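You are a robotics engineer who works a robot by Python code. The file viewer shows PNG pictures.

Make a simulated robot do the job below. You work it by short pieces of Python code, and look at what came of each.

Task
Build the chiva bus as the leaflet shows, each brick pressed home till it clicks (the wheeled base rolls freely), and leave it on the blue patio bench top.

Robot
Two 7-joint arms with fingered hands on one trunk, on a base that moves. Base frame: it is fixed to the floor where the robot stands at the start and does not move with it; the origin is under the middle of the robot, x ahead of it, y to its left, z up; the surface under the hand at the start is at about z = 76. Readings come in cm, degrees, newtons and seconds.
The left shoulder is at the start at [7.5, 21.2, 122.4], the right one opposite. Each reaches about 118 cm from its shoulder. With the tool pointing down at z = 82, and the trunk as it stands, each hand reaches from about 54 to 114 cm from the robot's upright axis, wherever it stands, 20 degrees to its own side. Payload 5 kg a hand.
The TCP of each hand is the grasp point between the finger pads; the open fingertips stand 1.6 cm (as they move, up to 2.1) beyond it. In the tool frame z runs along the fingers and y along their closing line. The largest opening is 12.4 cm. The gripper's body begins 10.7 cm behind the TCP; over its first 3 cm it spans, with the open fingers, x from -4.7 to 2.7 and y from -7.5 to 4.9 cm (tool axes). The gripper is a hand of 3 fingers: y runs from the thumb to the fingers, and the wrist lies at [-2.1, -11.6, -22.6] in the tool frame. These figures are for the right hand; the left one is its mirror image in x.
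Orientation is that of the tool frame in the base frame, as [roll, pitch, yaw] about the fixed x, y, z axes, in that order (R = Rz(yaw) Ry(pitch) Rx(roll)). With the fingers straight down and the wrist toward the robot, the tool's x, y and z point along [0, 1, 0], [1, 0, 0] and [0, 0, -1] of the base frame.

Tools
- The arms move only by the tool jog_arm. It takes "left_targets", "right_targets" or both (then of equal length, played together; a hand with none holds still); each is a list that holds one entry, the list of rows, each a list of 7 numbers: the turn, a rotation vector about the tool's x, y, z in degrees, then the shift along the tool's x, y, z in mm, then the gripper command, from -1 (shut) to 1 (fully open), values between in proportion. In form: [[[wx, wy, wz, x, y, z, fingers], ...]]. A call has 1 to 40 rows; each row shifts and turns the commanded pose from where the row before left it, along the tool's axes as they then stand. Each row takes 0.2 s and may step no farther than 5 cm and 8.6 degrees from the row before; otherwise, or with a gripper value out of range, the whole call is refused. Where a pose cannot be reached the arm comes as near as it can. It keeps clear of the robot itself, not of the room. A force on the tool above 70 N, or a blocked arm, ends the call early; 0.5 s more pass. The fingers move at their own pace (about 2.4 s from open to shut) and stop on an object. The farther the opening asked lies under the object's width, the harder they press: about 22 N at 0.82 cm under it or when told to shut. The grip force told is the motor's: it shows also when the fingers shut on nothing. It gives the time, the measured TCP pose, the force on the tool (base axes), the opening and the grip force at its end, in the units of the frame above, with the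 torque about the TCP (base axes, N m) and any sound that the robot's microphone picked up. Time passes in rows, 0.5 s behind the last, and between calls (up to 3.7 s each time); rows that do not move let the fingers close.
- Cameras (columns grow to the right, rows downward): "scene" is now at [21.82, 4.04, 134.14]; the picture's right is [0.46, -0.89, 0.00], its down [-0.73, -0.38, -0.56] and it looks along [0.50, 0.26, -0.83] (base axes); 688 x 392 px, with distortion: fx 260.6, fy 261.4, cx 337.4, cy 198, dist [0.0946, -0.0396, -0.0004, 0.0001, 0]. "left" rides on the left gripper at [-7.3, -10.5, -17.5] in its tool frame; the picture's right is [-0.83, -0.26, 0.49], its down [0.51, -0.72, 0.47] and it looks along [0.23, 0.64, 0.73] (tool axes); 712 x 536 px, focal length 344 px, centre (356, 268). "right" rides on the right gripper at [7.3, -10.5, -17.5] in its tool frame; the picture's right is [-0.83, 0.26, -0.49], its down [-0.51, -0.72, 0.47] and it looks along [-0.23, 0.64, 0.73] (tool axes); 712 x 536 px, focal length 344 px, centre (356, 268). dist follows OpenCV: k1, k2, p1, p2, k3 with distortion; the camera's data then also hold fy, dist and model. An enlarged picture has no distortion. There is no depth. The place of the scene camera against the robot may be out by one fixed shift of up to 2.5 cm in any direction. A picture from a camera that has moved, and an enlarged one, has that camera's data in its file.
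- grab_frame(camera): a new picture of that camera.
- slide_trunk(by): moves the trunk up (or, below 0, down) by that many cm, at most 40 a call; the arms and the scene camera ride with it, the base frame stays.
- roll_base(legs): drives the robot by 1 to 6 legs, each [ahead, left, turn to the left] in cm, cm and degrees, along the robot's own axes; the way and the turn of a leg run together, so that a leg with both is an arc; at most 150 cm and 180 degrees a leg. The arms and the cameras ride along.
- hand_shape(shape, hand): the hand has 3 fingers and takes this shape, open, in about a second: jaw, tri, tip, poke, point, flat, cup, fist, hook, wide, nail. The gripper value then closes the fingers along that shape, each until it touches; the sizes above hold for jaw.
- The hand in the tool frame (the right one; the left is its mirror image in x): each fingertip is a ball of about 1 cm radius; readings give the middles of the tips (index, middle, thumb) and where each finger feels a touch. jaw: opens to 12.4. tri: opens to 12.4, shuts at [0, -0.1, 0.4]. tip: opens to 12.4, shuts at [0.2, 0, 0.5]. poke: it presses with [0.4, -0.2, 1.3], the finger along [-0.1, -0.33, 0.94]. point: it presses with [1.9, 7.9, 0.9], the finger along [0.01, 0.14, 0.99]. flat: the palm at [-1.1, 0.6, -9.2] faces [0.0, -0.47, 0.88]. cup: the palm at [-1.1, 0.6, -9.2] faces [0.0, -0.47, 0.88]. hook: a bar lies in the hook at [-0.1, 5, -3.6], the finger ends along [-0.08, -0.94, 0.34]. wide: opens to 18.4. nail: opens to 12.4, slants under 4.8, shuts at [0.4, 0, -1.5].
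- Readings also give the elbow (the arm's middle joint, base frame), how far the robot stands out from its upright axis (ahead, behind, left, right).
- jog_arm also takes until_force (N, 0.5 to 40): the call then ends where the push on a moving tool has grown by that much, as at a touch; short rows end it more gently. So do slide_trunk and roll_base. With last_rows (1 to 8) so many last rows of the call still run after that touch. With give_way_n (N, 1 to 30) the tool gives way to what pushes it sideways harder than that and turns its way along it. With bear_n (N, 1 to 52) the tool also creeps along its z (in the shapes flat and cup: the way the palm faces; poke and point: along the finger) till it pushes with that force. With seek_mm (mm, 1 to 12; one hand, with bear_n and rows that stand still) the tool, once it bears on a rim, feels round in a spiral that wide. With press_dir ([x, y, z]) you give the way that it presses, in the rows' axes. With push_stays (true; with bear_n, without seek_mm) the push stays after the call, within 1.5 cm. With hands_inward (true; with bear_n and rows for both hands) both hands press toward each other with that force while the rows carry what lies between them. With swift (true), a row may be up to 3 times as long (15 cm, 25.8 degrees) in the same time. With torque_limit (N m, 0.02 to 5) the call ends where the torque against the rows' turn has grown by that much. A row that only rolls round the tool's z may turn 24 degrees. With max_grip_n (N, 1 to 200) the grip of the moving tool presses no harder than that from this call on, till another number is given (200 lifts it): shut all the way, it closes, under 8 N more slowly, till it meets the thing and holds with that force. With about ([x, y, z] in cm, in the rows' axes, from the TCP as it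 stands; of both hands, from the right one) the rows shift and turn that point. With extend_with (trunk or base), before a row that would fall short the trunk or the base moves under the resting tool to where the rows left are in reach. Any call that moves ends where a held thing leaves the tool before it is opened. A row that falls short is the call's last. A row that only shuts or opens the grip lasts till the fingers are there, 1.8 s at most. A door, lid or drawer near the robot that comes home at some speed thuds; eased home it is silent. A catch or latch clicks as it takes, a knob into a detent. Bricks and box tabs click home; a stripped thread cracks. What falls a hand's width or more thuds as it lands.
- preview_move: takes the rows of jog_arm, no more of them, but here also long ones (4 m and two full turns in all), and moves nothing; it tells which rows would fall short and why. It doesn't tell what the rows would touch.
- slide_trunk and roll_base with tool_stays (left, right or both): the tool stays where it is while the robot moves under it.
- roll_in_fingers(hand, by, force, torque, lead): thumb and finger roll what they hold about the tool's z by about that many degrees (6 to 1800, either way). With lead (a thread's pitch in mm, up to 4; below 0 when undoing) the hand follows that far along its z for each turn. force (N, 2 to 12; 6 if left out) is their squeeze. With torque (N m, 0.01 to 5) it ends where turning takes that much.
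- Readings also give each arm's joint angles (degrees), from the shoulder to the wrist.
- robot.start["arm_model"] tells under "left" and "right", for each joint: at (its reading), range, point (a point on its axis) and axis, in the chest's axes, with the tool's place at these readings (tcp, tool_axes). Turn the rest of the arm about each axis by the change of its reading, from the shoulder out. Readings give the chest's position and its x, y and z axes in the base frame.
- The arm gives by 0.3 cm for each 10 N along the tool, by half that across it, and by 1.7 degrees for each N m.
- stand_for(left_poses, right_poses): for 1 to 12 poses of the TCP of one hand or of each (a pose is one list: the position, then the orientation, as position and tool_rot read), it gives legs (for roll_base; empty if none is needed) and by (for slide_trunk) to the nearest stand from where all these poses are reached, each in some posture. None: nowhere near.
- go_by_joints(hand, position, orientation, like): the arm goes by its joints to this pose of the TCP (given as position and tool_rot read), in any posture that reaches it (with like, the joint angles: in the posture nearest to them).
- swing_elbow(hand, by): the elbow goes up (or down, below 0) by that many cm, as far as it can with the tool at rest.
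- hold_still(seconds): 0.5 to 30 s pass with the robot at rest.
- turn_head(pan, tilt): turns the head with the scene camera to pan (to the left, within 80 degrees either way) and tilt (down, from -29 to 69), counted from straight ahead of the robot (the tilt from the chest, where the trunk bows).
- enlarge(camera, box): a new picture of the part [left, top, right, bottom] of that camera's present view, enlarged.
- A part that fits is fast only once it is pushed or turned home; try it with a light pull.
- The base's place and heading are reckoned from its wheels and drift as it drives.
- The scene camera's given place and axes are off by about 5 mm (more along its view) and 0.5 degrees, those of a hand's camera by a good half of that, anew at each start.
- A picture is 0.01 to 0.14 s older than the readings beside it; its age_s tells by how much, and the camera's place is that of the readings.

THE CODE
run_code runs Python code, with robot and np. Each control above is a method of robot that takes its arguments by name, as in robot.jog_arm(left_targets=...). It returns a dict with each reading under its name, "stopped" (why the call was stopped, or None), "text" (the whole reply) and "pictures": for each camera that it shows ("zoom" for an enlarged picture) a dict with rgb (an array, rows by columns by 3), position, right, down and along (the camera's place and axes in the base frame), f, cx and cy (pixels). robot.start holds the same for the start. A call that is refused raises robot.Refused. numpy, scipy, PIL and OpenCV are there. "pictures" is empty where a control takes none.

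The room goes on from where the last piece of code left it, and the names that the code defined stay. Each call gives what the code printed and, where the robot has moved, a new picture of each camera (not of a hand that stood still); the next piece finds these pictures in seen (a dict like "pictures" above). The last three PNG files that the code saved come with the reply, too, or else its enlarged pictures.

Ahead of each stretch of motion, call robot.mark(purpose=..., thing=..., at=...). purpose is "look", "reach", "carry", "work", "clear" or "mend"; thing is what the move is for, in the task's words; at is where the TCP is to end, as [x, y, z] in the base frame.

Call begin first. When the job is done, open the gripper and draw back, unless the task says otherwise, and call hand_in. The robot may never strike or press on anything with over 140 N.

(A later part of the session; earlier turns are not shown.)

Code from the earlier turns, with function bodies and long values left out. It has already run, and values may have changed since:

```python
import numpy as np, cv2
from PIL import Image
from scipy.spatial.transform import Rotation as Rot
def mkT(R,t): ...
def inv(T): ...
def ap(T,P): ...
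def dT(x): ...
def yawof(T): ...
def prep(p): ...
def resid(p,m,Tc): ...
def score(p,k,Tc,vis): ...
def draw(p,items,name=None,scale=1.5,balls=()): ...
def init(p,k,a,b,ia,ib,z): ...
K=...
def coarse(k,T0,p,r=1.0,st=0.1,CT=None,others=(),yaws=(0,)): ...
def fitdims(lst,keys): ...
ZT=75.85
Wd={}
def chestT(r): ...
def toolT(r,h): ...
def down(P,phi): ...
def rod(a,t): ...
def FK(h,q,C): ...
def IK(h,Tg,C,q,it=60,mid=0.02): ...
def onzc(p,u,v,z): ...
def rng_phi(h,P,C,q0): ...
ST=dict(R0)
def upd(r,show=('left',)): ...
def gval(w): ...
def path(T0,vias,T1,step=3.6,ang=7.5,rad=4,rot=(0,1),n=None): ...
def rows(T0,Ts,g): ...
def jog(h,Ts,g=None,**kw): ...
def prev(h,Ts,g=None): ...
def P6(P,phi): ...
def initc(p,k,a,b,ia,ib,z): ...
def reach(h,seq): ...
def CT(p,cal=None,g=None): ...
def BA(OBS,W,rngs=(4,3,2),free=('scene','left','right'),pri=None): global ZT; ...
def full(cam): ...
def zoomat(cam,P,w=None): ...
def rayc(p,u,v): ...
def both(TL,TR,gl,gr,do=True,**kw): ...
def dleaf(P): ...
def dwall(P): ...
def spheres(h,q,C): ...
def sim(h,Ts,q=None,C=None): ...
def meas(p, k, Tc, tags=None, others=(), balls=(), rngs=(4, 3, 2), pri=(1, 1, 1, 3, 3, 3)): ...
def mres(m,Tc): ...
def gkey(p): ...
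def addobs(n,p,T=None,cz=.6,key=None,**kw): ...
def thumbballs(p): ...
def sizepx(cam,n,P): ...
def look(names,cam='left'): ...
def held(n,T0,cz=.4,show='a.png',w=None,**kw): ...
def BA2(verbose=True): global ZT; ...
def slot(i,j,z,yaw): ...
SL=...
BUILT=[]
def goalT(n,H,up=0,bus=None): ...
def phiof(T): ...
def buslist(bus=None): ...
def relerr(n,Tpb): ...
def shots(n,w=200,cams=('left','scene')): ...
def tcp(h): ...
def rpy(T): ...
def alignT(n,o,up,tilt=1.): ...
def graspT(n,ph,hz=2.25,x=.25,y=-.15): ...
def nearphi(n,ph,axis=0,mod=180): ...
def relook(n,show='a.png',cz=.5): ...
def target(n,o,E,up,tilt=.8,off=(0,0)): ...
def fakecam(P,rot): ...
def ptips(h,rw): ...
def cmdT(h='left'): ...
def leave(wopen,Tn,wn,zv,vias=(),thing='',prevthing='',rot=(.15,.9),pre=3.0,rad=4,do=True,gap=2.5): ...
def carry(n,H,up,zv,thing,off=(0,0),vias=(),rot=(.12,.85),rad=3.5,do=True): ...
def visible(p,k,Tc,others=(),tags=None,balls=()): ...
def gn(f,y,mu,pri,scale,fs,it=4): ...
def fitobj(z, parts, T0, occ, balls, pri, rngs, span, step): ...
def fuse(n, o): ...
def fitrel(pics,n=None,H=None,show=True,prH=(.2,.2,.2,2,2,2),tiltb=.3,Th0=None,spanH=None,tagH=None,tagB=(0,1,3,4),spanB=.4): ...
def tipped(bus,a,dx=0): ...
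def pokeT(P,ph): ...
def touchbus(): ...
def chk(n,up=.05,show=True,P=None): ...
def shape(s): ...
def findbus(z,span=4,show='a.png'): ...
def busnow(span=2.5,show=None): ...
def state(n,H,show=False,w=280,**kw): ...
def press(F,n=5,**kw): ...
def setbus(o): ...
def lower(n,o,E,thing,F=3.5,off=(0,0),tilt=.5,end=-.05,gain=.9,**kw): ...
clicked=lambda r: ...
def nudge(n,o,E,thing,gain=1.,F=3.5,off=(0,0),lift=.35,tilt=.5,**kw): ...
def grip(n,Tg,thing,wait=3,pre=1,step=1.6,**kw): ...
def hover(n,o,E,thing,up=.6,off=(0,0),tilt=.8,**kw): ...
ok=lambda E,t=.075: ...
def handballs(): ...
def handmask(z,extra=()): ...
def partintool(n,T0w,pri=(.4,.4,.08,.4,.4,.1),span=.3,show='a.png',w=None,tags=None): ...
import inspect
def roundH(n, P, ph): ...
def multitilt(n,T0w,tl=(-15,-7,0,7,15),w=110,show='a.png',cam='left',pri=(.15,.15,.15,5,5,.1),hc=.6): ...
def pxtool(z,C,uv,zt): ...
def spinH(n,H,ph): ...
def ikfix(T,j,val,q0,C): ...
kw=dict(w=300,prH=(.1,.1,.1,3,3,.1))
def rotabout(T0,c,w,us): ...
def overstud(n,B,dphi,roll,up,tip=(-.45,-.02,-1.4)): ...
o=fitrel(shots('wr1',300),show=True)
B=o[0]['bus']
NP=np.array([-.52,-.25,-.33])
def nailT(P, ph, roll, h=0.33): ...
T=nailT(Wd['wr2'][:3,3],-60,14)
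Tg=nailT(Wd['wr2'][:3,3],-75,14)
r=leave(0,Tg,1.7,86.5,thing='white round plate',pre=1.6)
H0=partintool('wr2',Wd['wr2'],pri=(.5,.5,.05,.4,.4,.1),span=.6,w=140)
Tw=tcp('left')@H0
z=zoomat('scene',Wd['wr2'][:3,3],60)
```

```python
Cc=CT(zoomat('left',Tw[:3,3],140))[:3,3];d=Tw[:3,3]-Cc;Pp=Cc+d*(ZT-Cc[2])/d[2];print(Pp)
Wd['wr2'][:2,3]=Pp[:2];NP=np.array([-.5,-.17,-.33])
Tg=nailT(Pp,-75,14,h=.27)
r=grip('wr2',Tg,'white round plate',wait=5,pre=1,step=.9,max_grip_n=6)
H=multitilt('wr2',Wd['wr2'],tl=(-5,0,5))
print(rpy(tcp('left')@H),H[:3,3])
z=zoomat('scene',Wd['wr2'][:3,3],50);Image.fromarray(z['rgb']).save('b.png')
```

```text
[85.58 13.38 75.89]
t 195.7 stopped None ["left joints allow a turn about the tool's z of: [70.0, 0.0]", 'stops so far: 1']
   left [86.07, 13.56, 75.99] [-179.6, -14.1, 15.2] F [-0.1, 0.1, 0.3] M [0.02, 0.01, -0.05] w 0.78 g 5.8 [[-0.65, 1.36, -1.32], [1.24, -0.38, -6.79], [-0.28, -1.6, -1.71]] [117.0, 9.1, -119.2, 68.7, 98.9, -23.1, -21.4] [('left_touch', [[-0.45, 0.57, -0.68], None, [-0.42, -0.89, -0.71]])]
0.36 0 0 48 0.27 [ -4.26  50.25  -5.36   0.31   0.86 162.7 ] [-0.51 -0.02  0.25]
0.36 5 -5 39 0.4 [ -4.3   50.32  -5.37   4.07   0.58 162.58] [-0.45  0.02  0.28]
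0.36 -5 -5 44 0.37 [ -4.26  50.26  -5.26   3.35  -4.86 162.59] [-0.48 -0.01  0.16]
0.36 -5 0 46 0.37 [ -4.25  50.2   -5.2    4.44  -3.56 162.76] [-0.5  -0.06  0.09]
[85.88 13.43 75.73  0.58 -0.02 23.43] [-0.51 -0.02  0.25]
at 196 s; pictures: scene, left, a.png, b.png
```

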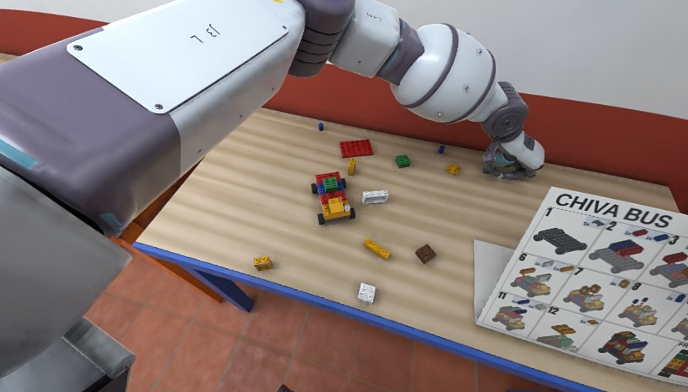

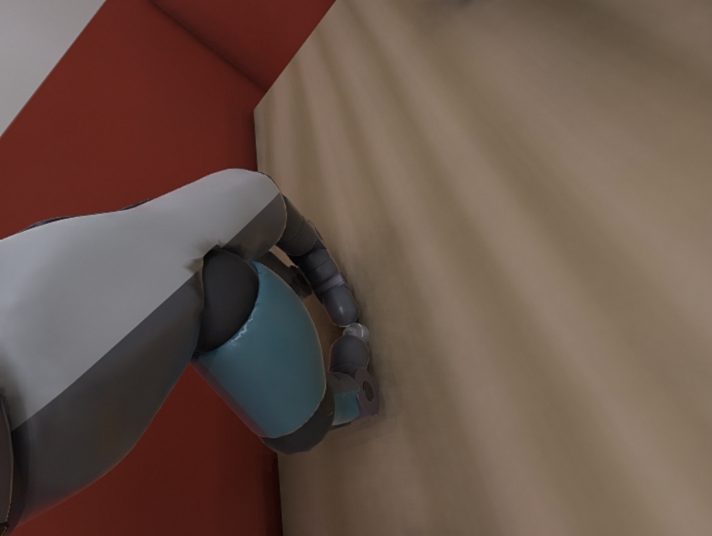

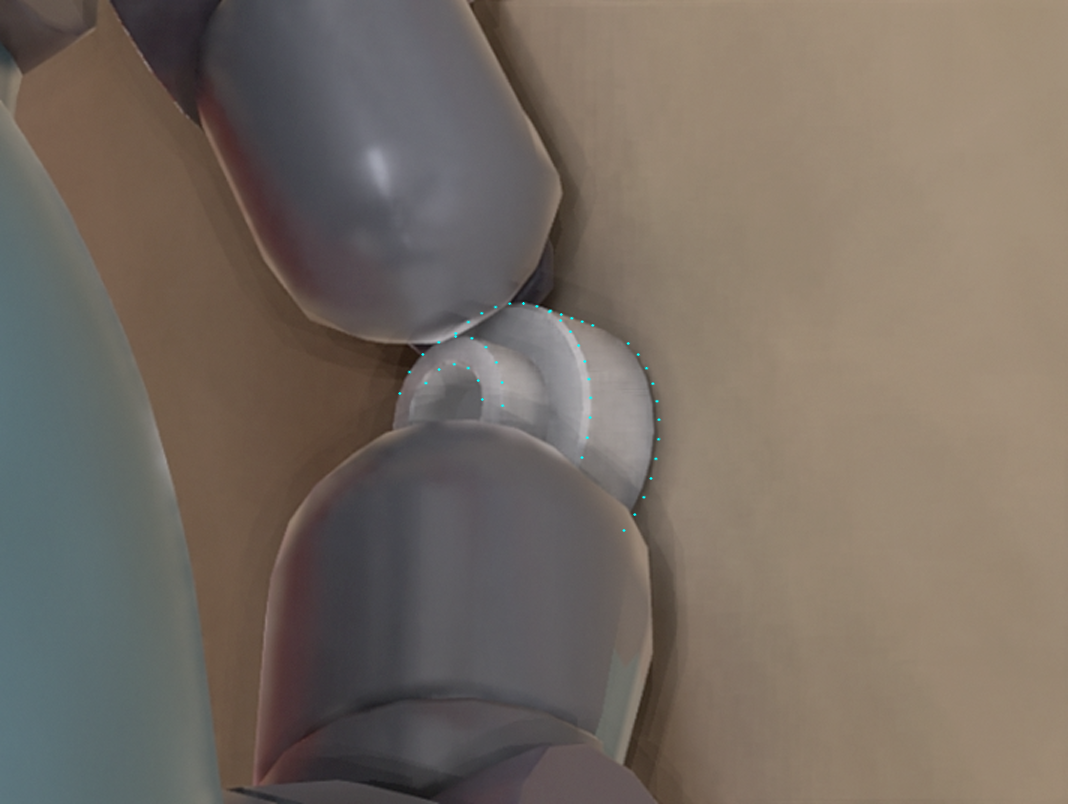

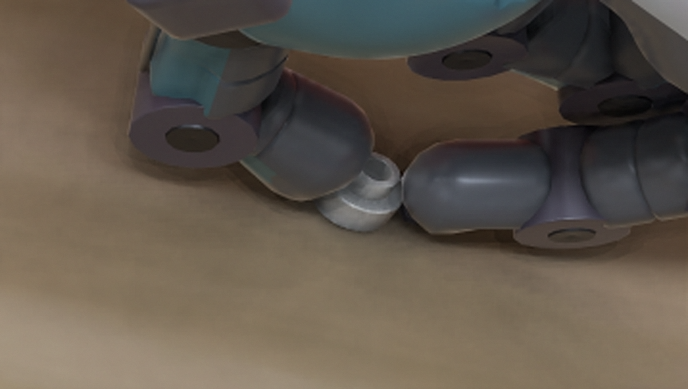

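```python
T0=tcp('left');robot.mark(purpose='carry',thing='white round plate',at=[float(a) for a in T0[:3,3]+[0,0,4]])
Ts=[mkT(T0[:3,:3],T0[:3,3]+[0,0,d]) for d in(.4,1.2,2,3,4)]
r=jog('left',Ts)
def unbias(H,k=1.0135):
    c=(inv(tcp('left'))@CT(zoomat('left',tcp('left')[:3,3],140)))[:3,3];H=H.copy();H[:3,3]=c+(H[:3,3]-c)/k;return H
H=multitilt('wr2',tcp('left')@H,tl=(-6,0,6));print(rpy(tcp('left')@H),H[:3,3],unbias(H)[:3,3])
z=zoomat('scene',(tcp('left')@H)[:3,3],50);Image.fromarray(z['rgb']).save('b.png')
```

```text
t 197.1 stopped None ["left joints allow a turn about the tool's z of: [70.0, 0.0]", 'stops so far: 1']
   left [85.99, 13.74, 79.83] [-179.9, -13.8, 15.2] F [0.2, 0.6, -0.3] M [-0.03, 0.01, 0.05] w 0.75 g 5.8 [[-0.65, 1.36, -1.32], [1.21, -0.26, -7.04], [-0.28, -1.6, -1.71]] [120.1, 10.4, -118.4, 71.4, 100.1, -25.0, -20.8] [('left_touch', [[-0.48, 0.61, -0.8], None, [-0.32, -0.92, -0.59]])]
0.38 -6 0 47 0.52 [ -4.41  50.31  -1.73  -2.56   3.86 162.58] [-0.37  0.21  0.62]
0.38 0 0 47 0.43 [ -4.4   50.29  -1.7   -3.     3.87 162.68] [-0.39  0.19  0.59]
0.38 6 6 45 0.38 [ -4.4   50.28  -1.7   -2.97   4.12 162.67] [-0.39  0.18  0.58]
0.38 -6 -6 47 0.48 [ -4.42  50.32  -1.68   1.63  -1.81 162.73] [-0.35  0.21  0.58]
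[86.04 13.49 79.36  2.35  2.27 23.41] [-0.37  0.21  0.62] [-0.47  0.06  0.37]
at 197 s; pictures: scene, left, a.png, b.png
```

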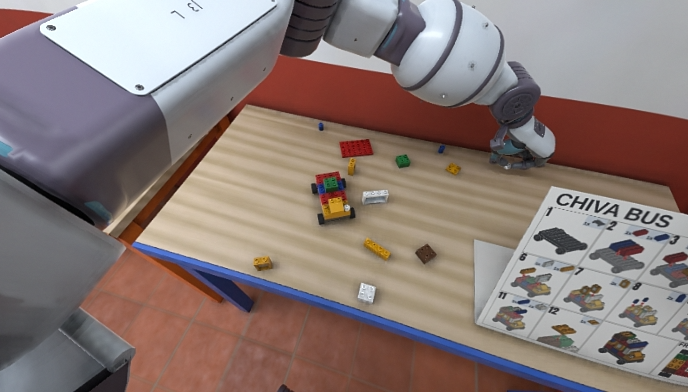

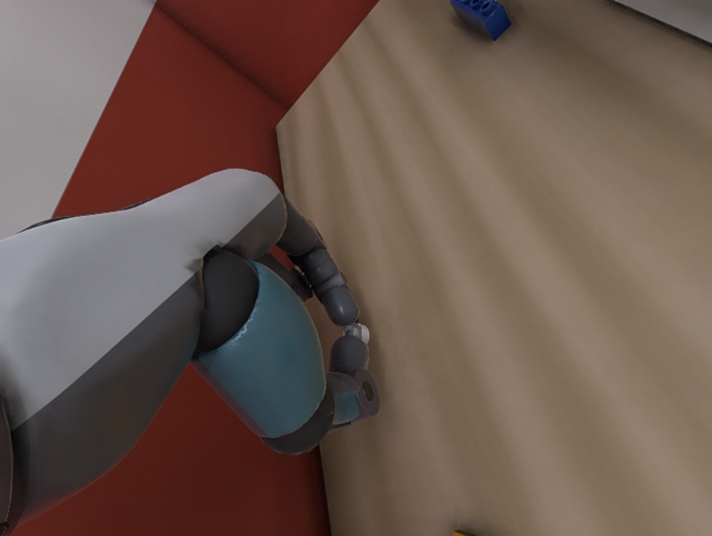

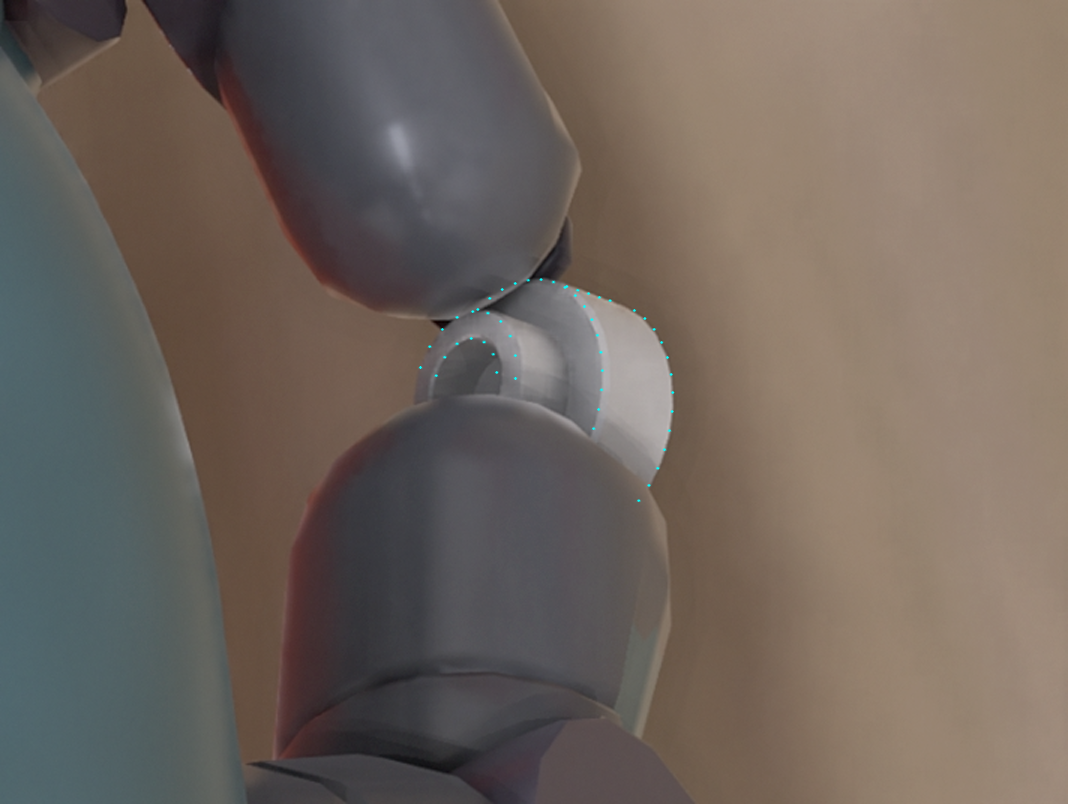

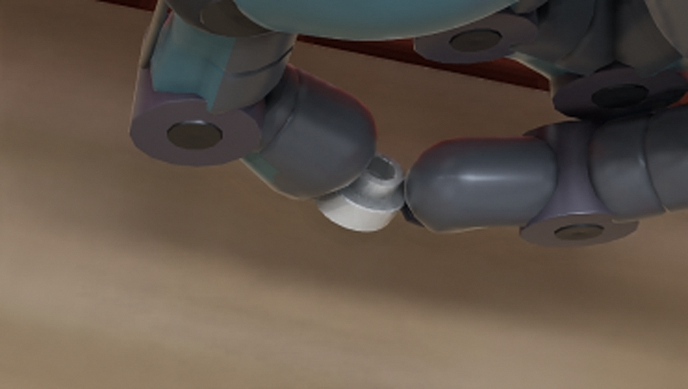

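```python
CAMT=(inv(tcp('left'))@CT(zoomat('left',tcp('left')[:3,3],140)))[:3,3]
def atz(H,z):
    H=H.copy();d=H[:3,3]-CAMT;H[:3,3]=CAMT+d*(z-CAMT[2])/d[2];return H
Hw=tcp('left')@H;Hl=mkT(Rot.from_euler('xyz',[1.5,1.2,23.4],degrees=True).as_matrix(),Hw[:3,3])
H=atz(inv(tcp('left'))@Hl,.09);print(H[:3,3])
H=spinH('wr2',H,yawof(Wd['bus'])+13);G=goalT('wr2',H);Tb=inv(Wd['bus'])@G
print('nail',[ap(Tb,p) for p in([-.05,.65,-.28],[-1,.65,-.28],[.05,.9,-.45])],'tips',[ap(Tb,t) for t in ST['left_fingertips']])
r=carry('wr2',H,1.4,86.5,'white round plate',off=(0,-.3),rad=3,vias=[[58,38,86.5]])
H2=multitilt('wr2',tcp('left')@H,tl=(-6,0,6),show='c.png');print(H2[:3,3],atz(H2,.09)[:3,3])
o,E=state('wr2',H2,True,**kw)
```

```text
[-0.58 -0.1   0.09]
nail [array([ 6.23, -1.83,  3.39]), array([ 6.44, -2.72,  3.14]), array([ 6.46, -1.72,  3.59])] tips [array([ 7.1 , -2.5 ,  4.25]), array([ 5.33, -2.6 , 10.23]), array([ 4.15, -2.92,  4.66])]
  cmd-meas [-0.04 -0.13 -0.1 ] [-0.02  0.11  0.1 ] 6
left leaf (11.7, 'cam', 2) wall (5.9, 'palm', 0) err 0.0 q [ 99.  70. -90. 123. 111. -57. -91.] elbow [ 26.76  93.89 114.97]
phi -126.27193006342976 20
t 201.7 stopped None ["left joints allow a turn about the tool's z of: [160.0, -50.0]", 'stops so far: 1']
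   left [50.16, 48.49, 82.62] [178.5, -15.0, -35.8] F [-0.4, -0.4, 0.3] M [0.0, -0.04, 0.01] w 0.74 g 5.8 [[-0.65, 1.36, -1.32], [1.21, -0.26, -7.04], [-0.28, -1.6, -1.71]] [115.2, 67.9, -110.7, 122.6, 116.8, -50.2, -95.2] [('left_touch', [[-0.5, 0.65, -0.7], None, [-0.38, -0.81, -0.6]])]
  elbow [28.69, 93.52, 119.61] err [ 0.13 -0.25  0.07]
0.36 0 6 45 0.73 [0.29 0.39 0.94 0.4  2.07 0.07] [-0.36  0.18  0.63]
0.36 6 6 47 0.65 [0.27 0.38 0.95 0.67 2.85 0.21] [-0.37  0.17  0.61]
0.36 0 0 48 0.51 [0.32 0.43 0.91 1.94 0.84 0.09] [-0.34  0.22  0.66]
0.36 6 0 46 0.36 [0.31 0.43 0.93 2.8  0.21 0.11] [-0.34  0.22  0.65]
[-0.36  0.18  0.63] [-0.57 -0.13  0.09]
left: bus N480 e0.36 [  55.65   50.55   78.18   -0.08   -0.01 -139.25] | part N41 e0.53 off [ 0.38  0.57  0.82  2.57 -0.95  0.  ] in tool [-0.26  0.35  0.81]
scene: bus N657 e0.30 [  55.48   50.58   78.12   -0.04   -0.01 -139.35] | part N0 e9.00 off [ 0.27  0.71  0.88  2.53 -0.96  0.1 ] in tool [-0.26  0.35  0.81]
fused [ 0.38  0.57  0.82  2.53 -0.95  0.05] sd [0.06 0.09 0.09 0.62 0.62 0.25] chi2 1.0
at 202 s; pictures: scene, left, c.png, a.png, b.png
```

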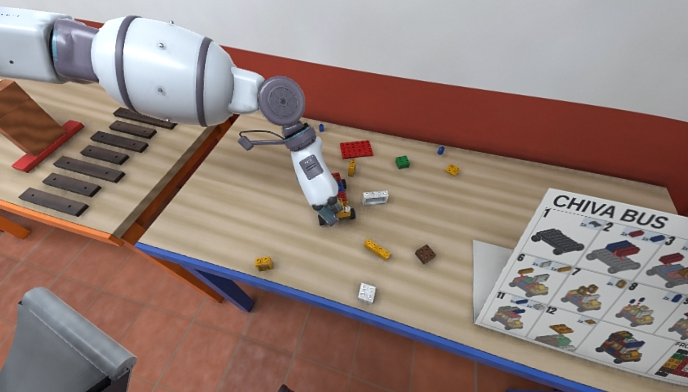

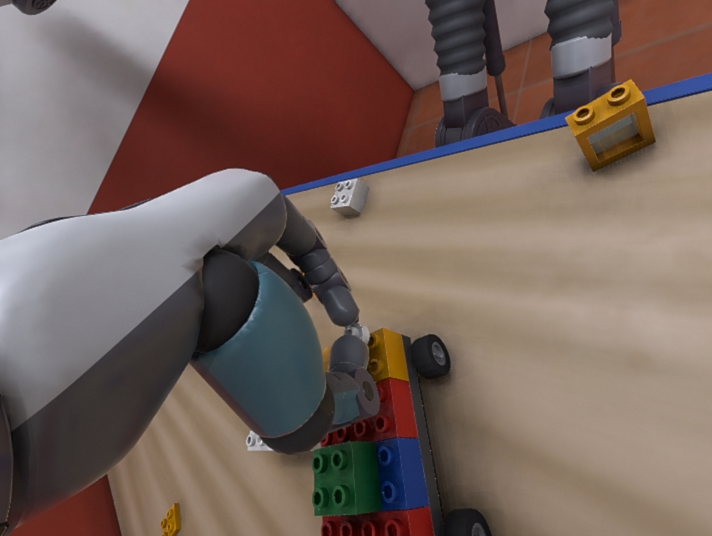

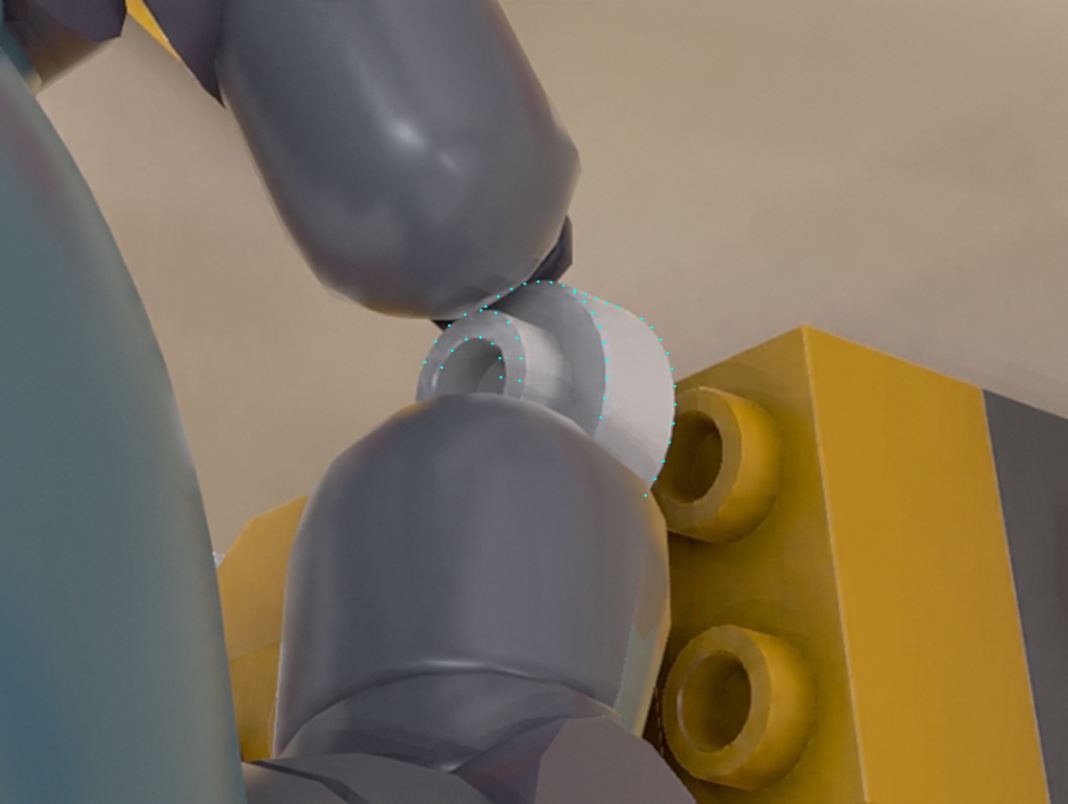

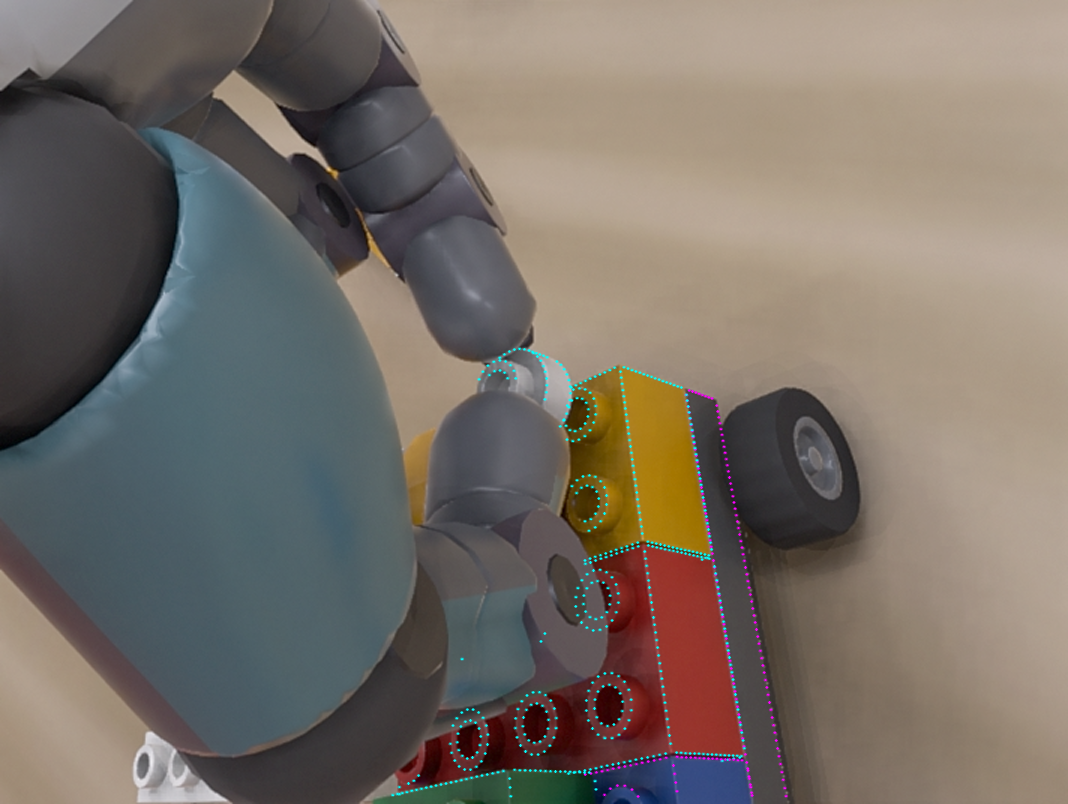

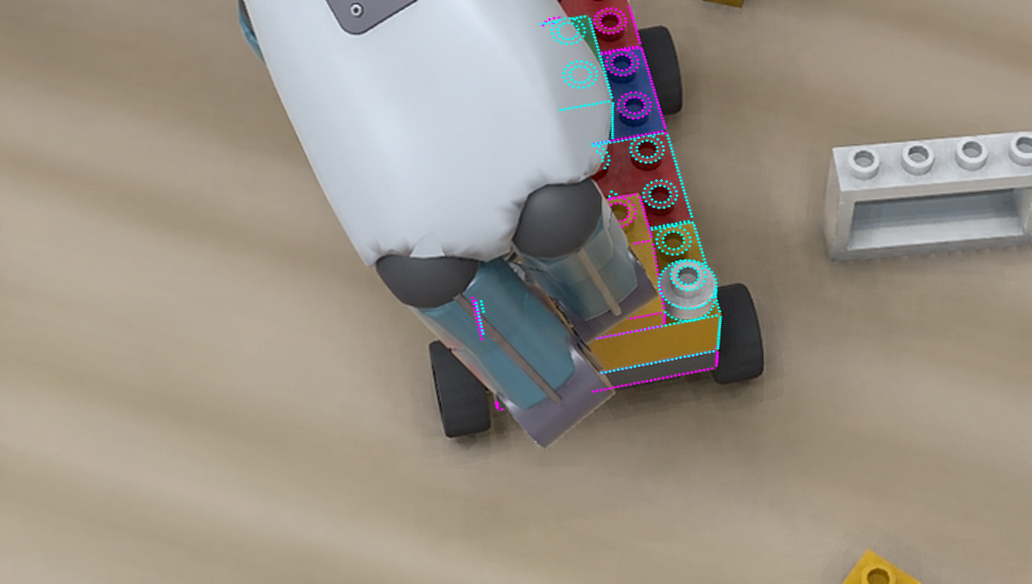

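```python
p=robot.grab_frame(camera='right')['pictures']['right'];Image.fromarray(p['rgb']).save('a.png');print(p['position'],p['along'],ST['right_position'],ST['right_tool_rot'],ST['right_joint angles'],ST['right_elbow'])
def stateL(n,H,z,show=True,w=300,tl=(0,)):
    Tt=tcp('left');H2=multitilt(n,Tt@H,tl=tl,show='c.png' if show else None);H2=atz(H2,z)
    o=fitrel(shots(n,w),n,H2,show=False,prH=(.005,.005,.005,.1,.1,.1),spanH=.01,tagH=(0,1,3,4));o[0]['H']=H2;o[0]['chi']=0
    if show:draw(o[0]['z'],[(K[n],inv(CT(o[0]['z']))@Tt@H2)]+[(K[a],o[0]['mb']['Tc']@SL[a]) for a in BUILT],'b.png')
    b=o[0]['bus'];E=relerr(n,inv(b)@Tt@H2);d=b[:3,:3].T@Tt[:3,:3]@(H2[:3,3]-CAMT);d/=-d[2];print('E',E,'ray per cm down',d[:2]);o[0]['ray']=d;return o,E
o,E=stateL('wr2',H,.02)
```

```text
[ 45.36   3.57 126.37] [ 0.64 -0.23 -0.73] [55.82, -3.94, 108.9] [180.0, 0.0, 90.2] [97.5, 83.5, -53.2, 138.0, 70.5, -80.4, 54.2] [16.55, -39.49, 121.25]
0.35 0 0 48 0.55 [0.28 0.43 0.94 1.94 0.8  0.12] [-0.34  0.23  0.67]
left: bus N478 e0.36 [  55.65   50.55   78.18   -0.05   -0.02 -139.24] | part N41 e1.12 off [-0.02 -0.06  1.48  1.92  0.74  0.06] in tool [-0.58 -0.16  0.02]
scene: bus N659 e0.31 [  55.48   50.58   78.12   -0.04   -0.01 -139.35] | part N0 e9.00 off [-0.13  0.08  1.54  1.9   0.73  0.17] in tool [-0.58 -0.16  0.02]
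E [-0.01 -0.07  1.48  1.95  0.8   0.06] ray per cm down [0.53 0.9 ]
at 202 s; pictures: a.png, c.png, b.png
```

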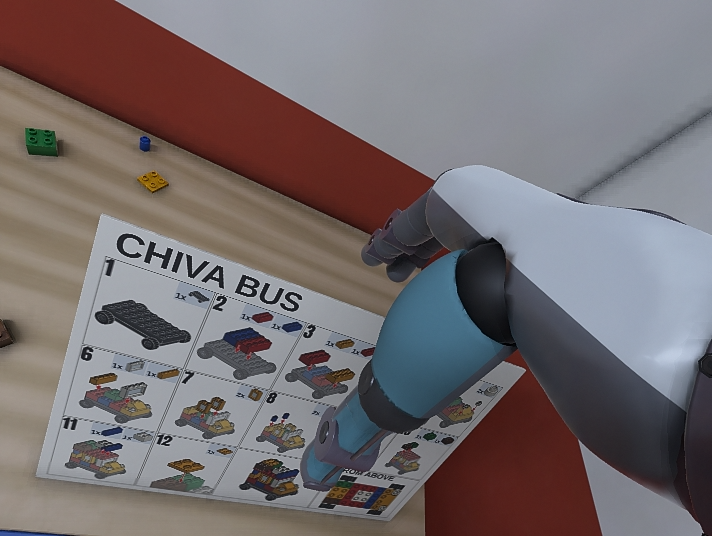

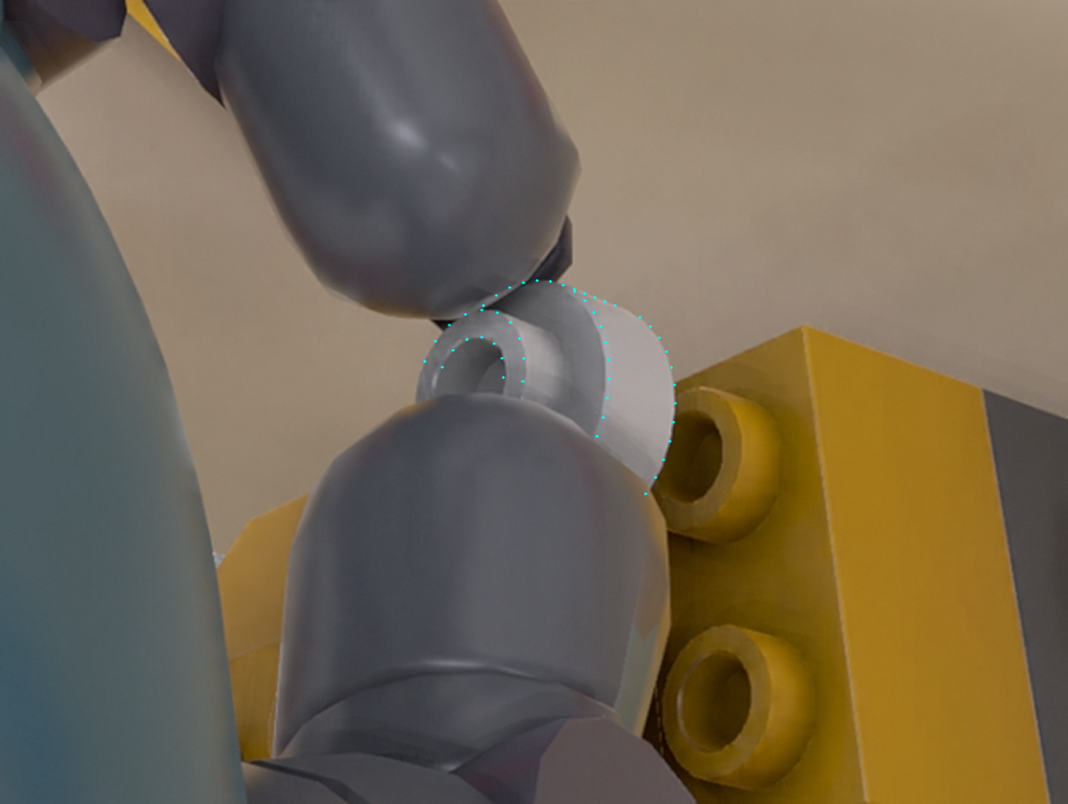

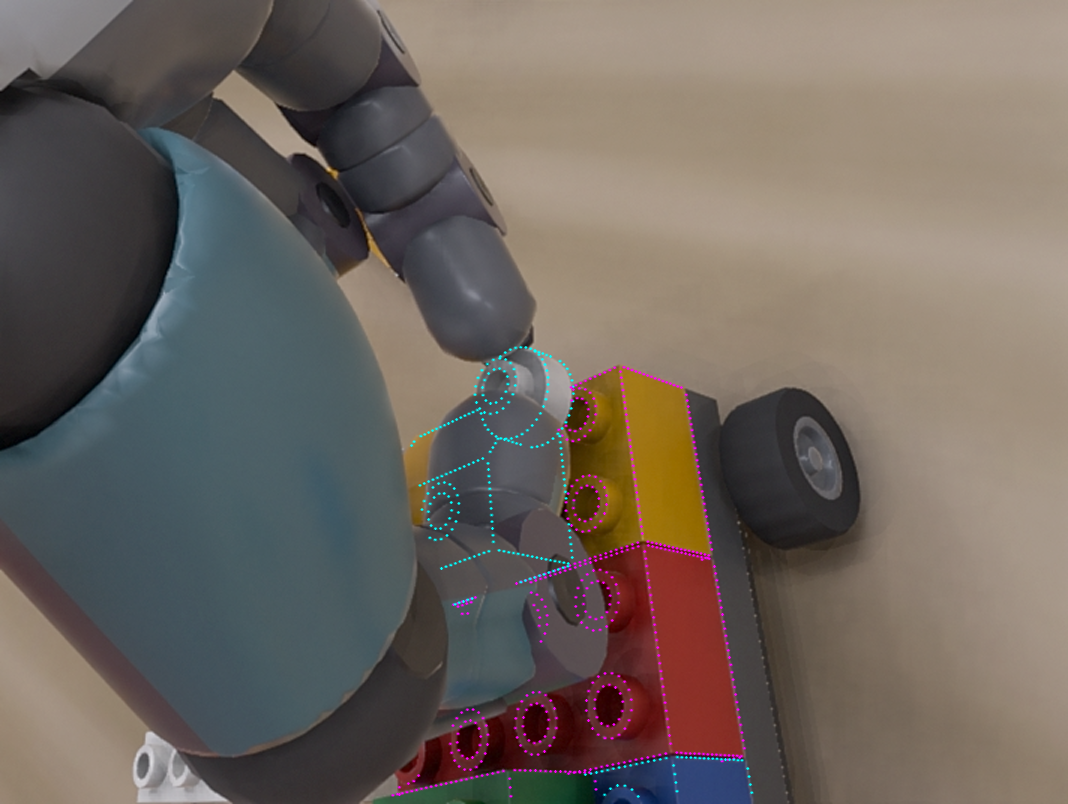

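```python
setbus(o);Ta,_=target('wr2',o,E,1.3,.4,(0,-.12));Tb_,_=target('wr2',o,E,.15,.4,(0,-.12))
robot.mark(purpose='work',thing='white round plate',at=[float(a) for a in Tb_[:3,3]])
r=jog('left',[Ta]+path(Ta,[],Tb_,n=7),until_force=2.0)
o,E=stateL('wr2',o[0]['H'],.02,tl=(-5,0,5))
print('at contact height',E[:2]+o[0]['ray'][:2]*(E[2]-.39))
```

```text
t 203.9 stopped stopped in row 8 (left hand): the force on the tool changed by as much as was asked; the commanded pose now lies on the row's line, as far along as the tool got ["left joints allow a turn about the tool's z of: [160.0, -50.0]", 'stops so far: 1', "stopped in row 8 (left hand): the force on the tool changed by as much as was asked; the commanded pose now lies on the row's line, as far along as the tool got"]
   left [49.99, 48.62, 81.66] [178.4, -14.1, -35.8] F [-0.7, 0.1, 1.2] M [0.0, -0.01, 0.0] w 0.67 g 5.8 [[-0.65, 1.36, -1.32], [1.21, -0.26, -7.04], [-0.36, -1.6, -1.56]] [114.8, 67.1, -111.8, 121.6, 116.9, -49.9, -95.6] [('left_touch', [[-0.6, 0.67, -0.71], None, [-0.46, -0.92, -0.59]])]
0.41 0 0 46 0.33 [0.24 0.1  0.05 1.82 0.47 0.02] [-0.42  0.18  0.59]
0.41 5 0 48 0.38 [0.24 0.09 0.06 1.9  0.34 0.02] [-0.42  0.18  0.58]
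0.4 5 -5 48 0.37 [0.25 0.1  0.05 1.89 0.22 0.05] [-0.42  0.18  0.59]
0.4 -5 5 44 0.46 [ 0.18 -0.01  0.14 -1.68  1.49  0.12] [-0.48  0.09  0.48]
left: bus N297 e0.41 [  55.56   50.53   78.33   -0.06   -0.08 -139.51] | part N40 e0.47 off [-0.1  -0.26  0.38  1.79  0.49  0.29] in tool [-0.64 -0.17  0.03]
scene: bus N689 e0.30 [  55.47   50.57   78.14   -0.08   -0.02 -139.34] | part N0 e9.00 off [-0.15 -0.18  0.57  1.81  0.43  0.13] in tool [-0.64 -0.17  0.03]
E [-0.08 -0.26  0.38  1.82  0.53  0.29] ray per cm down [0.53 0.87]
at contact height [-0.09 -0.27]
at 204 s; pictures: scene, left, c.png, b.png
```

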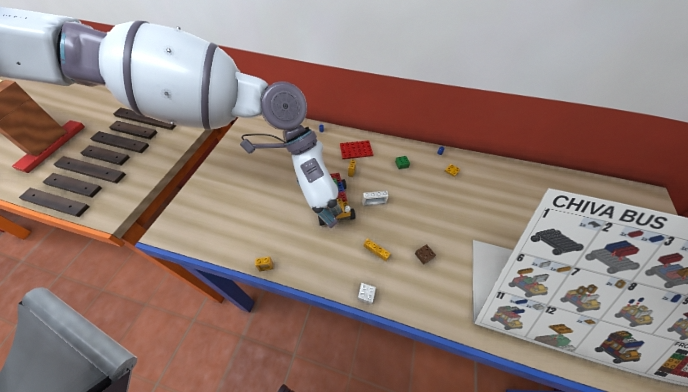

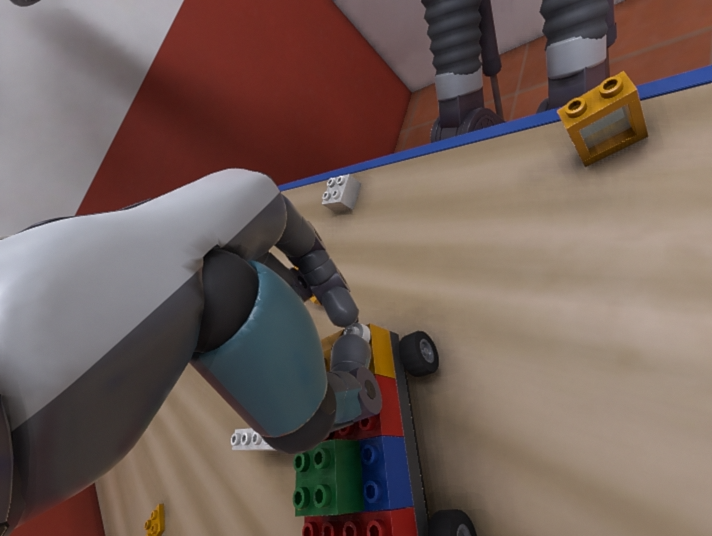

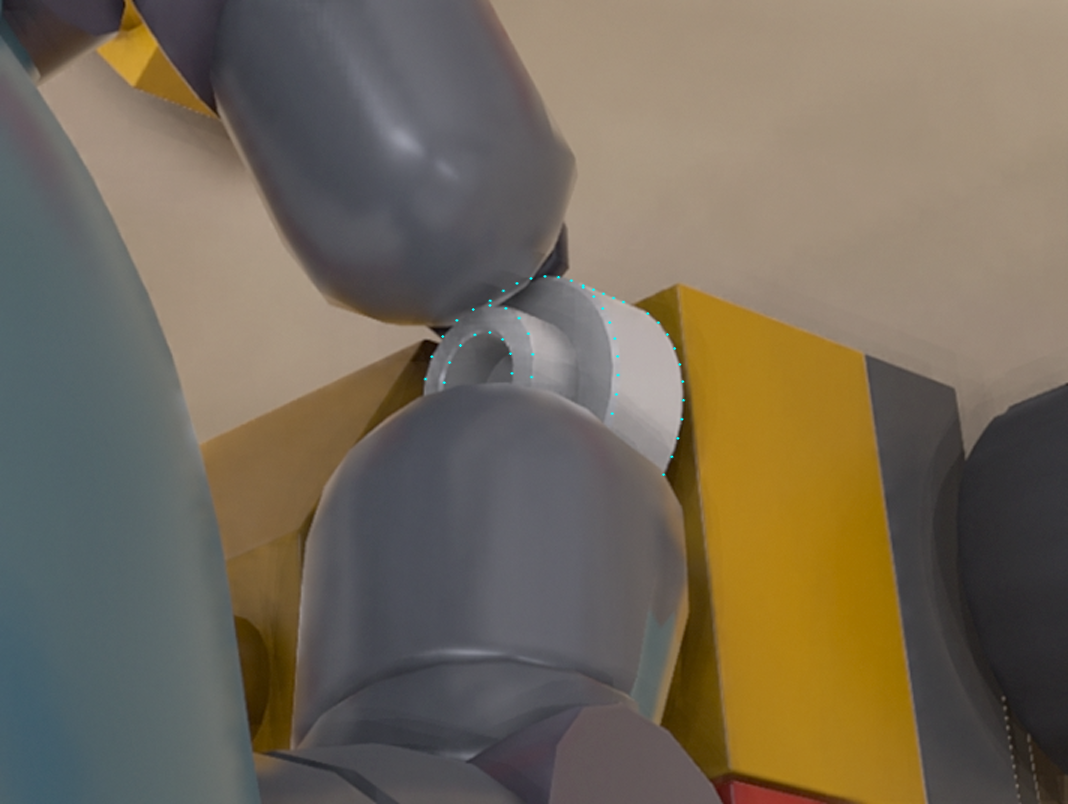

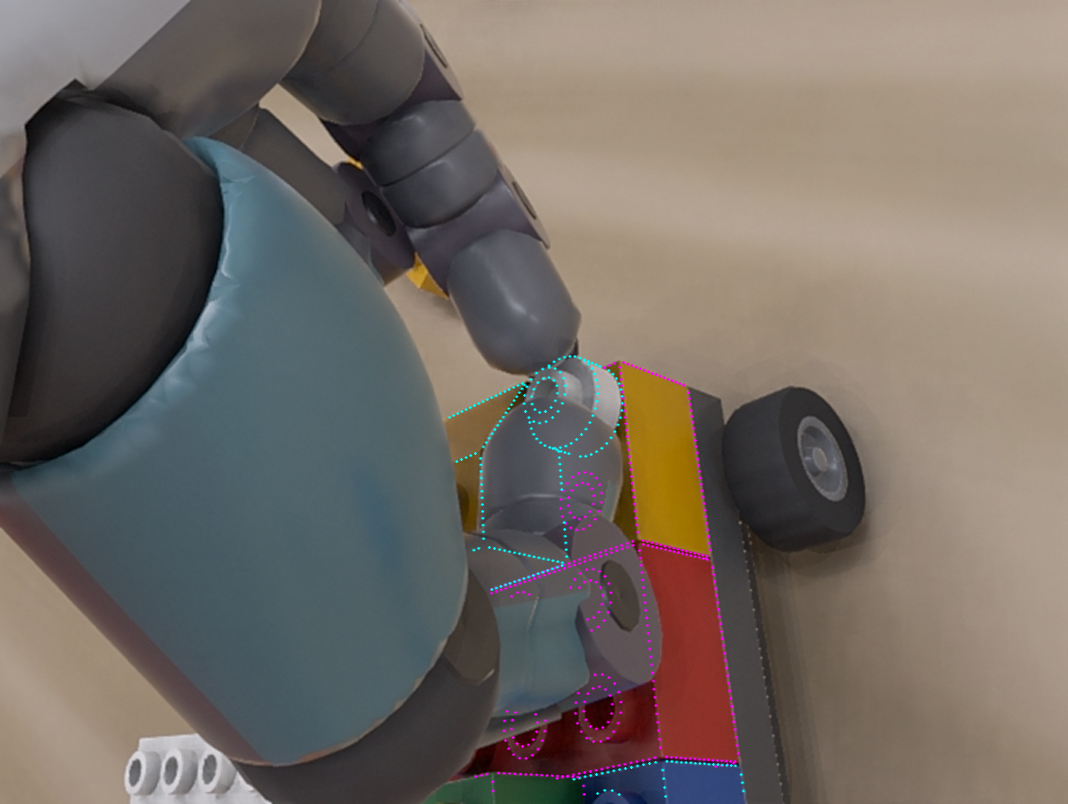

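```python
E[:2]=[-.085,-.265];E[2]=.39;setbus(o)
T0=tcp('left');Tu=T0.copy();Tu[2,3]+=.16;Ta,_=target('wr2',o,E,.62,.6,(0,-.025));Tb_,_=target('wr2',o,E,.05,.6,(0,-.025))
r=jog('left',[Tu,Ta,Ta]+path(Ta,[],Tb_,n=5),until_force=2.5)
o,E=stateL('wr2',o[0]['H'],.02,tl=(-5,0,5))
print('at contact height',E[:2]+o[0]['ray'][:2]*(E[2]-.39))
```

```text
t 205.9 stopped stopped in row 8 (left hand): the force on the tool changed by as much as was asked; the commanded pose now lies on the row's line, as far along as the tool got ["left joints allow a turn about the tool's z of: [160.0, -50.0]", 'stops so far: 1', "stopped in row 8 (left hand): the force on the tool changed by as much as was asked; the commanded pose now lies on the row's line, as far along as the tool got"]
   left [50.11, 48.3, 81.37] [178.2, -13.3, -35.7] F [-0.6, -0.2, -1.3] M [0.0, 0.01, 0.02] w 0.66 g 5.8 [[-0.46, 1.34, -1.51], [1.21, -0.26, -7.04], [-0.4, -1.58, -1.67]] [114.5, 66.4, -111.5, 121.2, 116.9, -50.4, -94.7] [('left_touch', [[-0.56, 0.71, -0.5], None, [-0.54, -0.92, -0.6]])]
0.4 5 5 46 0.5 [ 0.29  0.37 -0.36  5.14  5.42  0.52] [-0.41  0.15  0.57]
0.4 5 0 45 0.31 [ 0.29  0.35 -0.33  6.08  3.86  0.62] [-0.42  0.15  0.53]
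0.39 0 0 42 0.32 [ 0.27  0.31 -0.33  1.85  5.38  0.48] [-0.45  0.11  0.53]
0.39 0 5 43 0.37 [ 0.26  0.31 -0.33  1.8   5.39  0.44] [-0.45  0.11  0.52]
left: bus N309 e0.39 [  55.49   50.57   78.25   -0.21   -0.37 -139.38] | part N41 e0.73 off [0.02 0.03 0.16 5.25 5.69 0.39] in tool [-0.62 -0.18  0.02]
scene: bus N615 e0.30 [  55.52   50.62   78.13   -0.13   -0.3  -139.4 ] | part N0 e9.00 off [0.07 0.05 0.28 5.18 5.61 0.4 ] in tool [-0.62 -0.18  0.02]
E [0.03 0.02 0.16 5.3  5.7  0.39] ray per cm down [0.52 0.85]
at contact height [-0.09 -0.18]
at 206 s; pictures: scene, c.png, b.png
```

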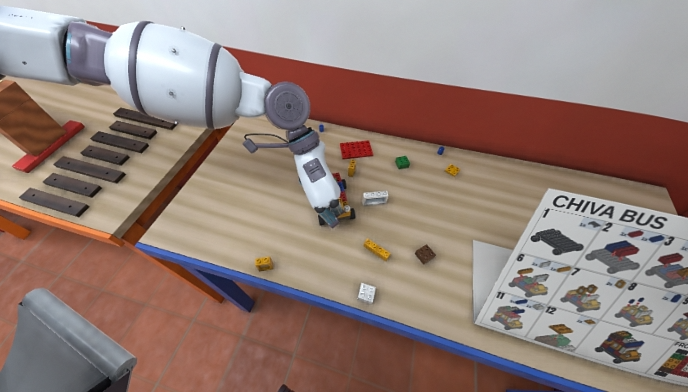

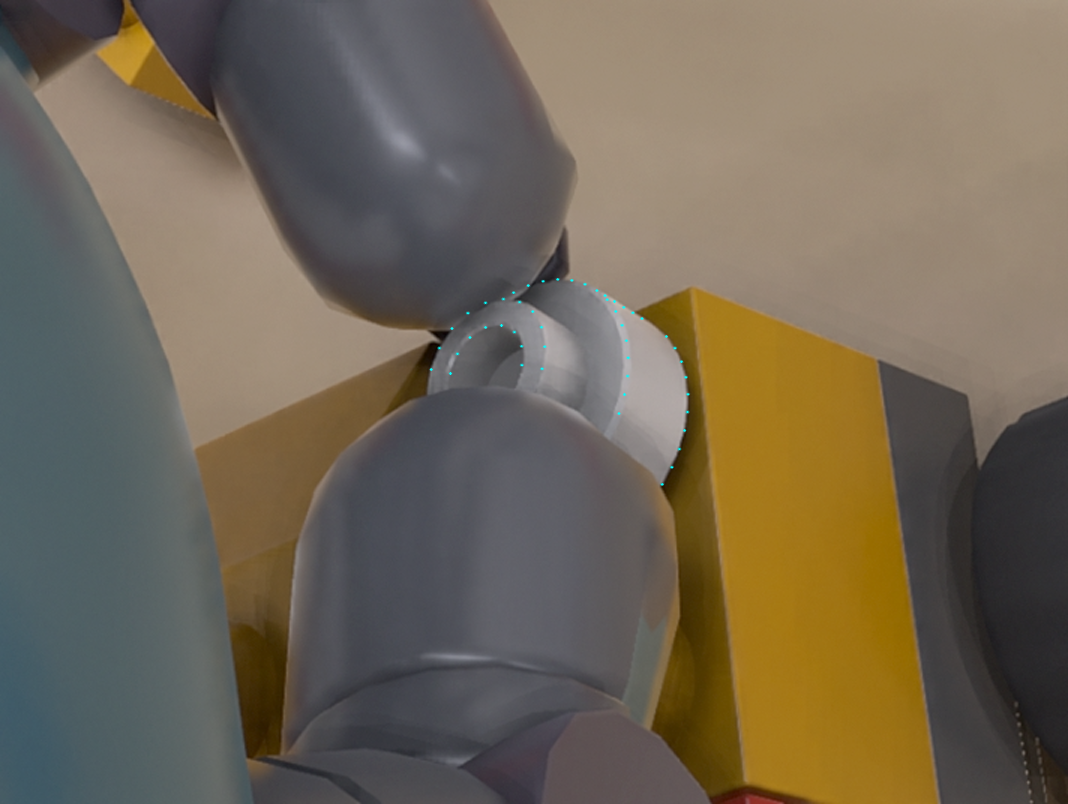

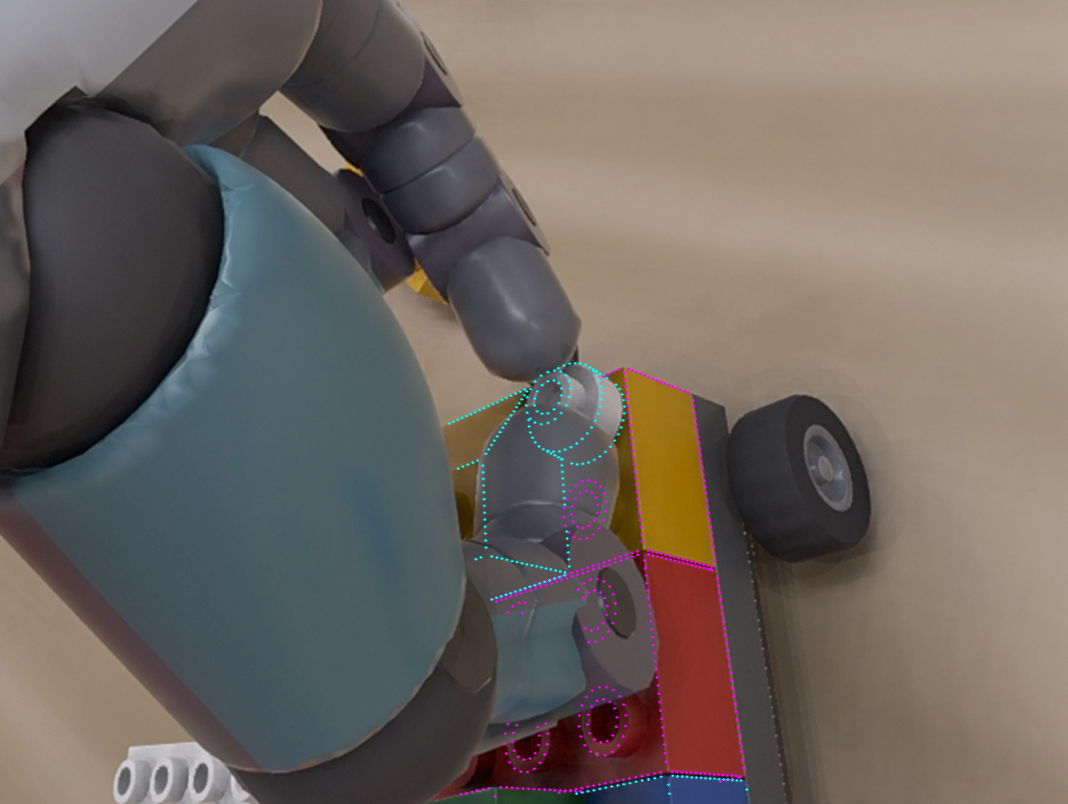

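```python
setbus(o);B=Wd['bus'];c=ap(B,SL['wr2'][:3,3]+[0,0,.35]);T0=tcp('left')
Ts=rotabout(T0,c,B[:3,:3]@np.radians([-7,-3.5,5]),(.15,.4,.65,.85,1,1,1,1))
Tb=inv(o[0]['bus'])@Ts[-1];print([ap(Tb,t) for t in ST['left_fingertips']],[ap(Tb,p) for p in([-.05,.65,-.28],[.05,.9,-.45])])
d=T0[:3,:3].T@[0,0,-1]
r=upd(robot.jog_arm(left_targets=[rows(T0,Ts,-1)],bear_n=6.5,press_dir=[float(a) for a in d]));print(clicked(r))
o,E=stateL('wr2',inv(tcp('left'))@B@SL['wr2'],.0,tl=(-4,0,4))
print('at home height',E[:2]+o[0]['ray'][:2]*(E[2]))
```

```text
[array([ 6.98, -1.91,  4.64]), array([ 4.85, -1.47, 10.23]), array([ 4.2 , -2.8 ,  4.66])] [array([ 6.22, -1.61,  3.43]), array([ 6.42, -1.45,  3.62])]
t 207.9 stopped None ["left joints allow a turn about the tool's z of: [160.0, -50.0]", 'stops so far: 1']
   left [50.15, 48.36, 81.02] [177.0, -5.4, -30.5] F [-1.1, 1.9, 5.9] M [-0.02, 0.01, -0.03] w 0.83 g 5.9 [[-0.62, 1.31, -1.54], [1.21, -0.26, -7.04], [-0.24, -1.66, -1.7]] [114.7, 64.0, -111.8, 118.5, 118.8, -53.0, -87.2] [('left_touch', [[-0.32, 0.62, -0.69], None, [-0.37, -1.09, -0.64]])]
False
0.42 4 -4 53 0.36 [-0.09  0.33 -0.24  7.15 -0.34  0.19] [-0.36 -0.02  0.31]
0.42 4 0 53 0.38 [-0.09  0.33 -0.24  7.14 -0.24 -0.04] [-0.36 -0.02  0.31]
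0.42 4 4 52 0.46 [-0.09  0.34 -0.27  6.57  0.99 -0.22] [-0.35 -0.02  0.34]
0.35 -4 0 42 0.43 [ 0.    0.39 -0.45  0.38  0.26  0.  ] [-0.35  0.08  0.52]
left: bus N179 e0.27 [  55.72   50.88   78.32   -0.14   -0.01 -137.88] | part N48 e0.34 off [ 0.07  0.06  0.01  7.07 -0.78 -1.29] in tool [-0.48 -0.2   0.  ]
scene: bus N286 e0.25 [  55.5    50.84   78.17   -0.01    0.02 -137.58] | part N16 e0.46 off [-0.13  0.16  0.17  6.88 -0.85 -1.58] in tool [-0.47 -0.2  -0.  ]
E [ 0.07  0.06  0.01  7.08 -0.78 -1.29] ray per cm down [0.5  0.72]
at home height [0.08 0.06]
at 208 s; pictures: scene, left, c.png, b.png
```

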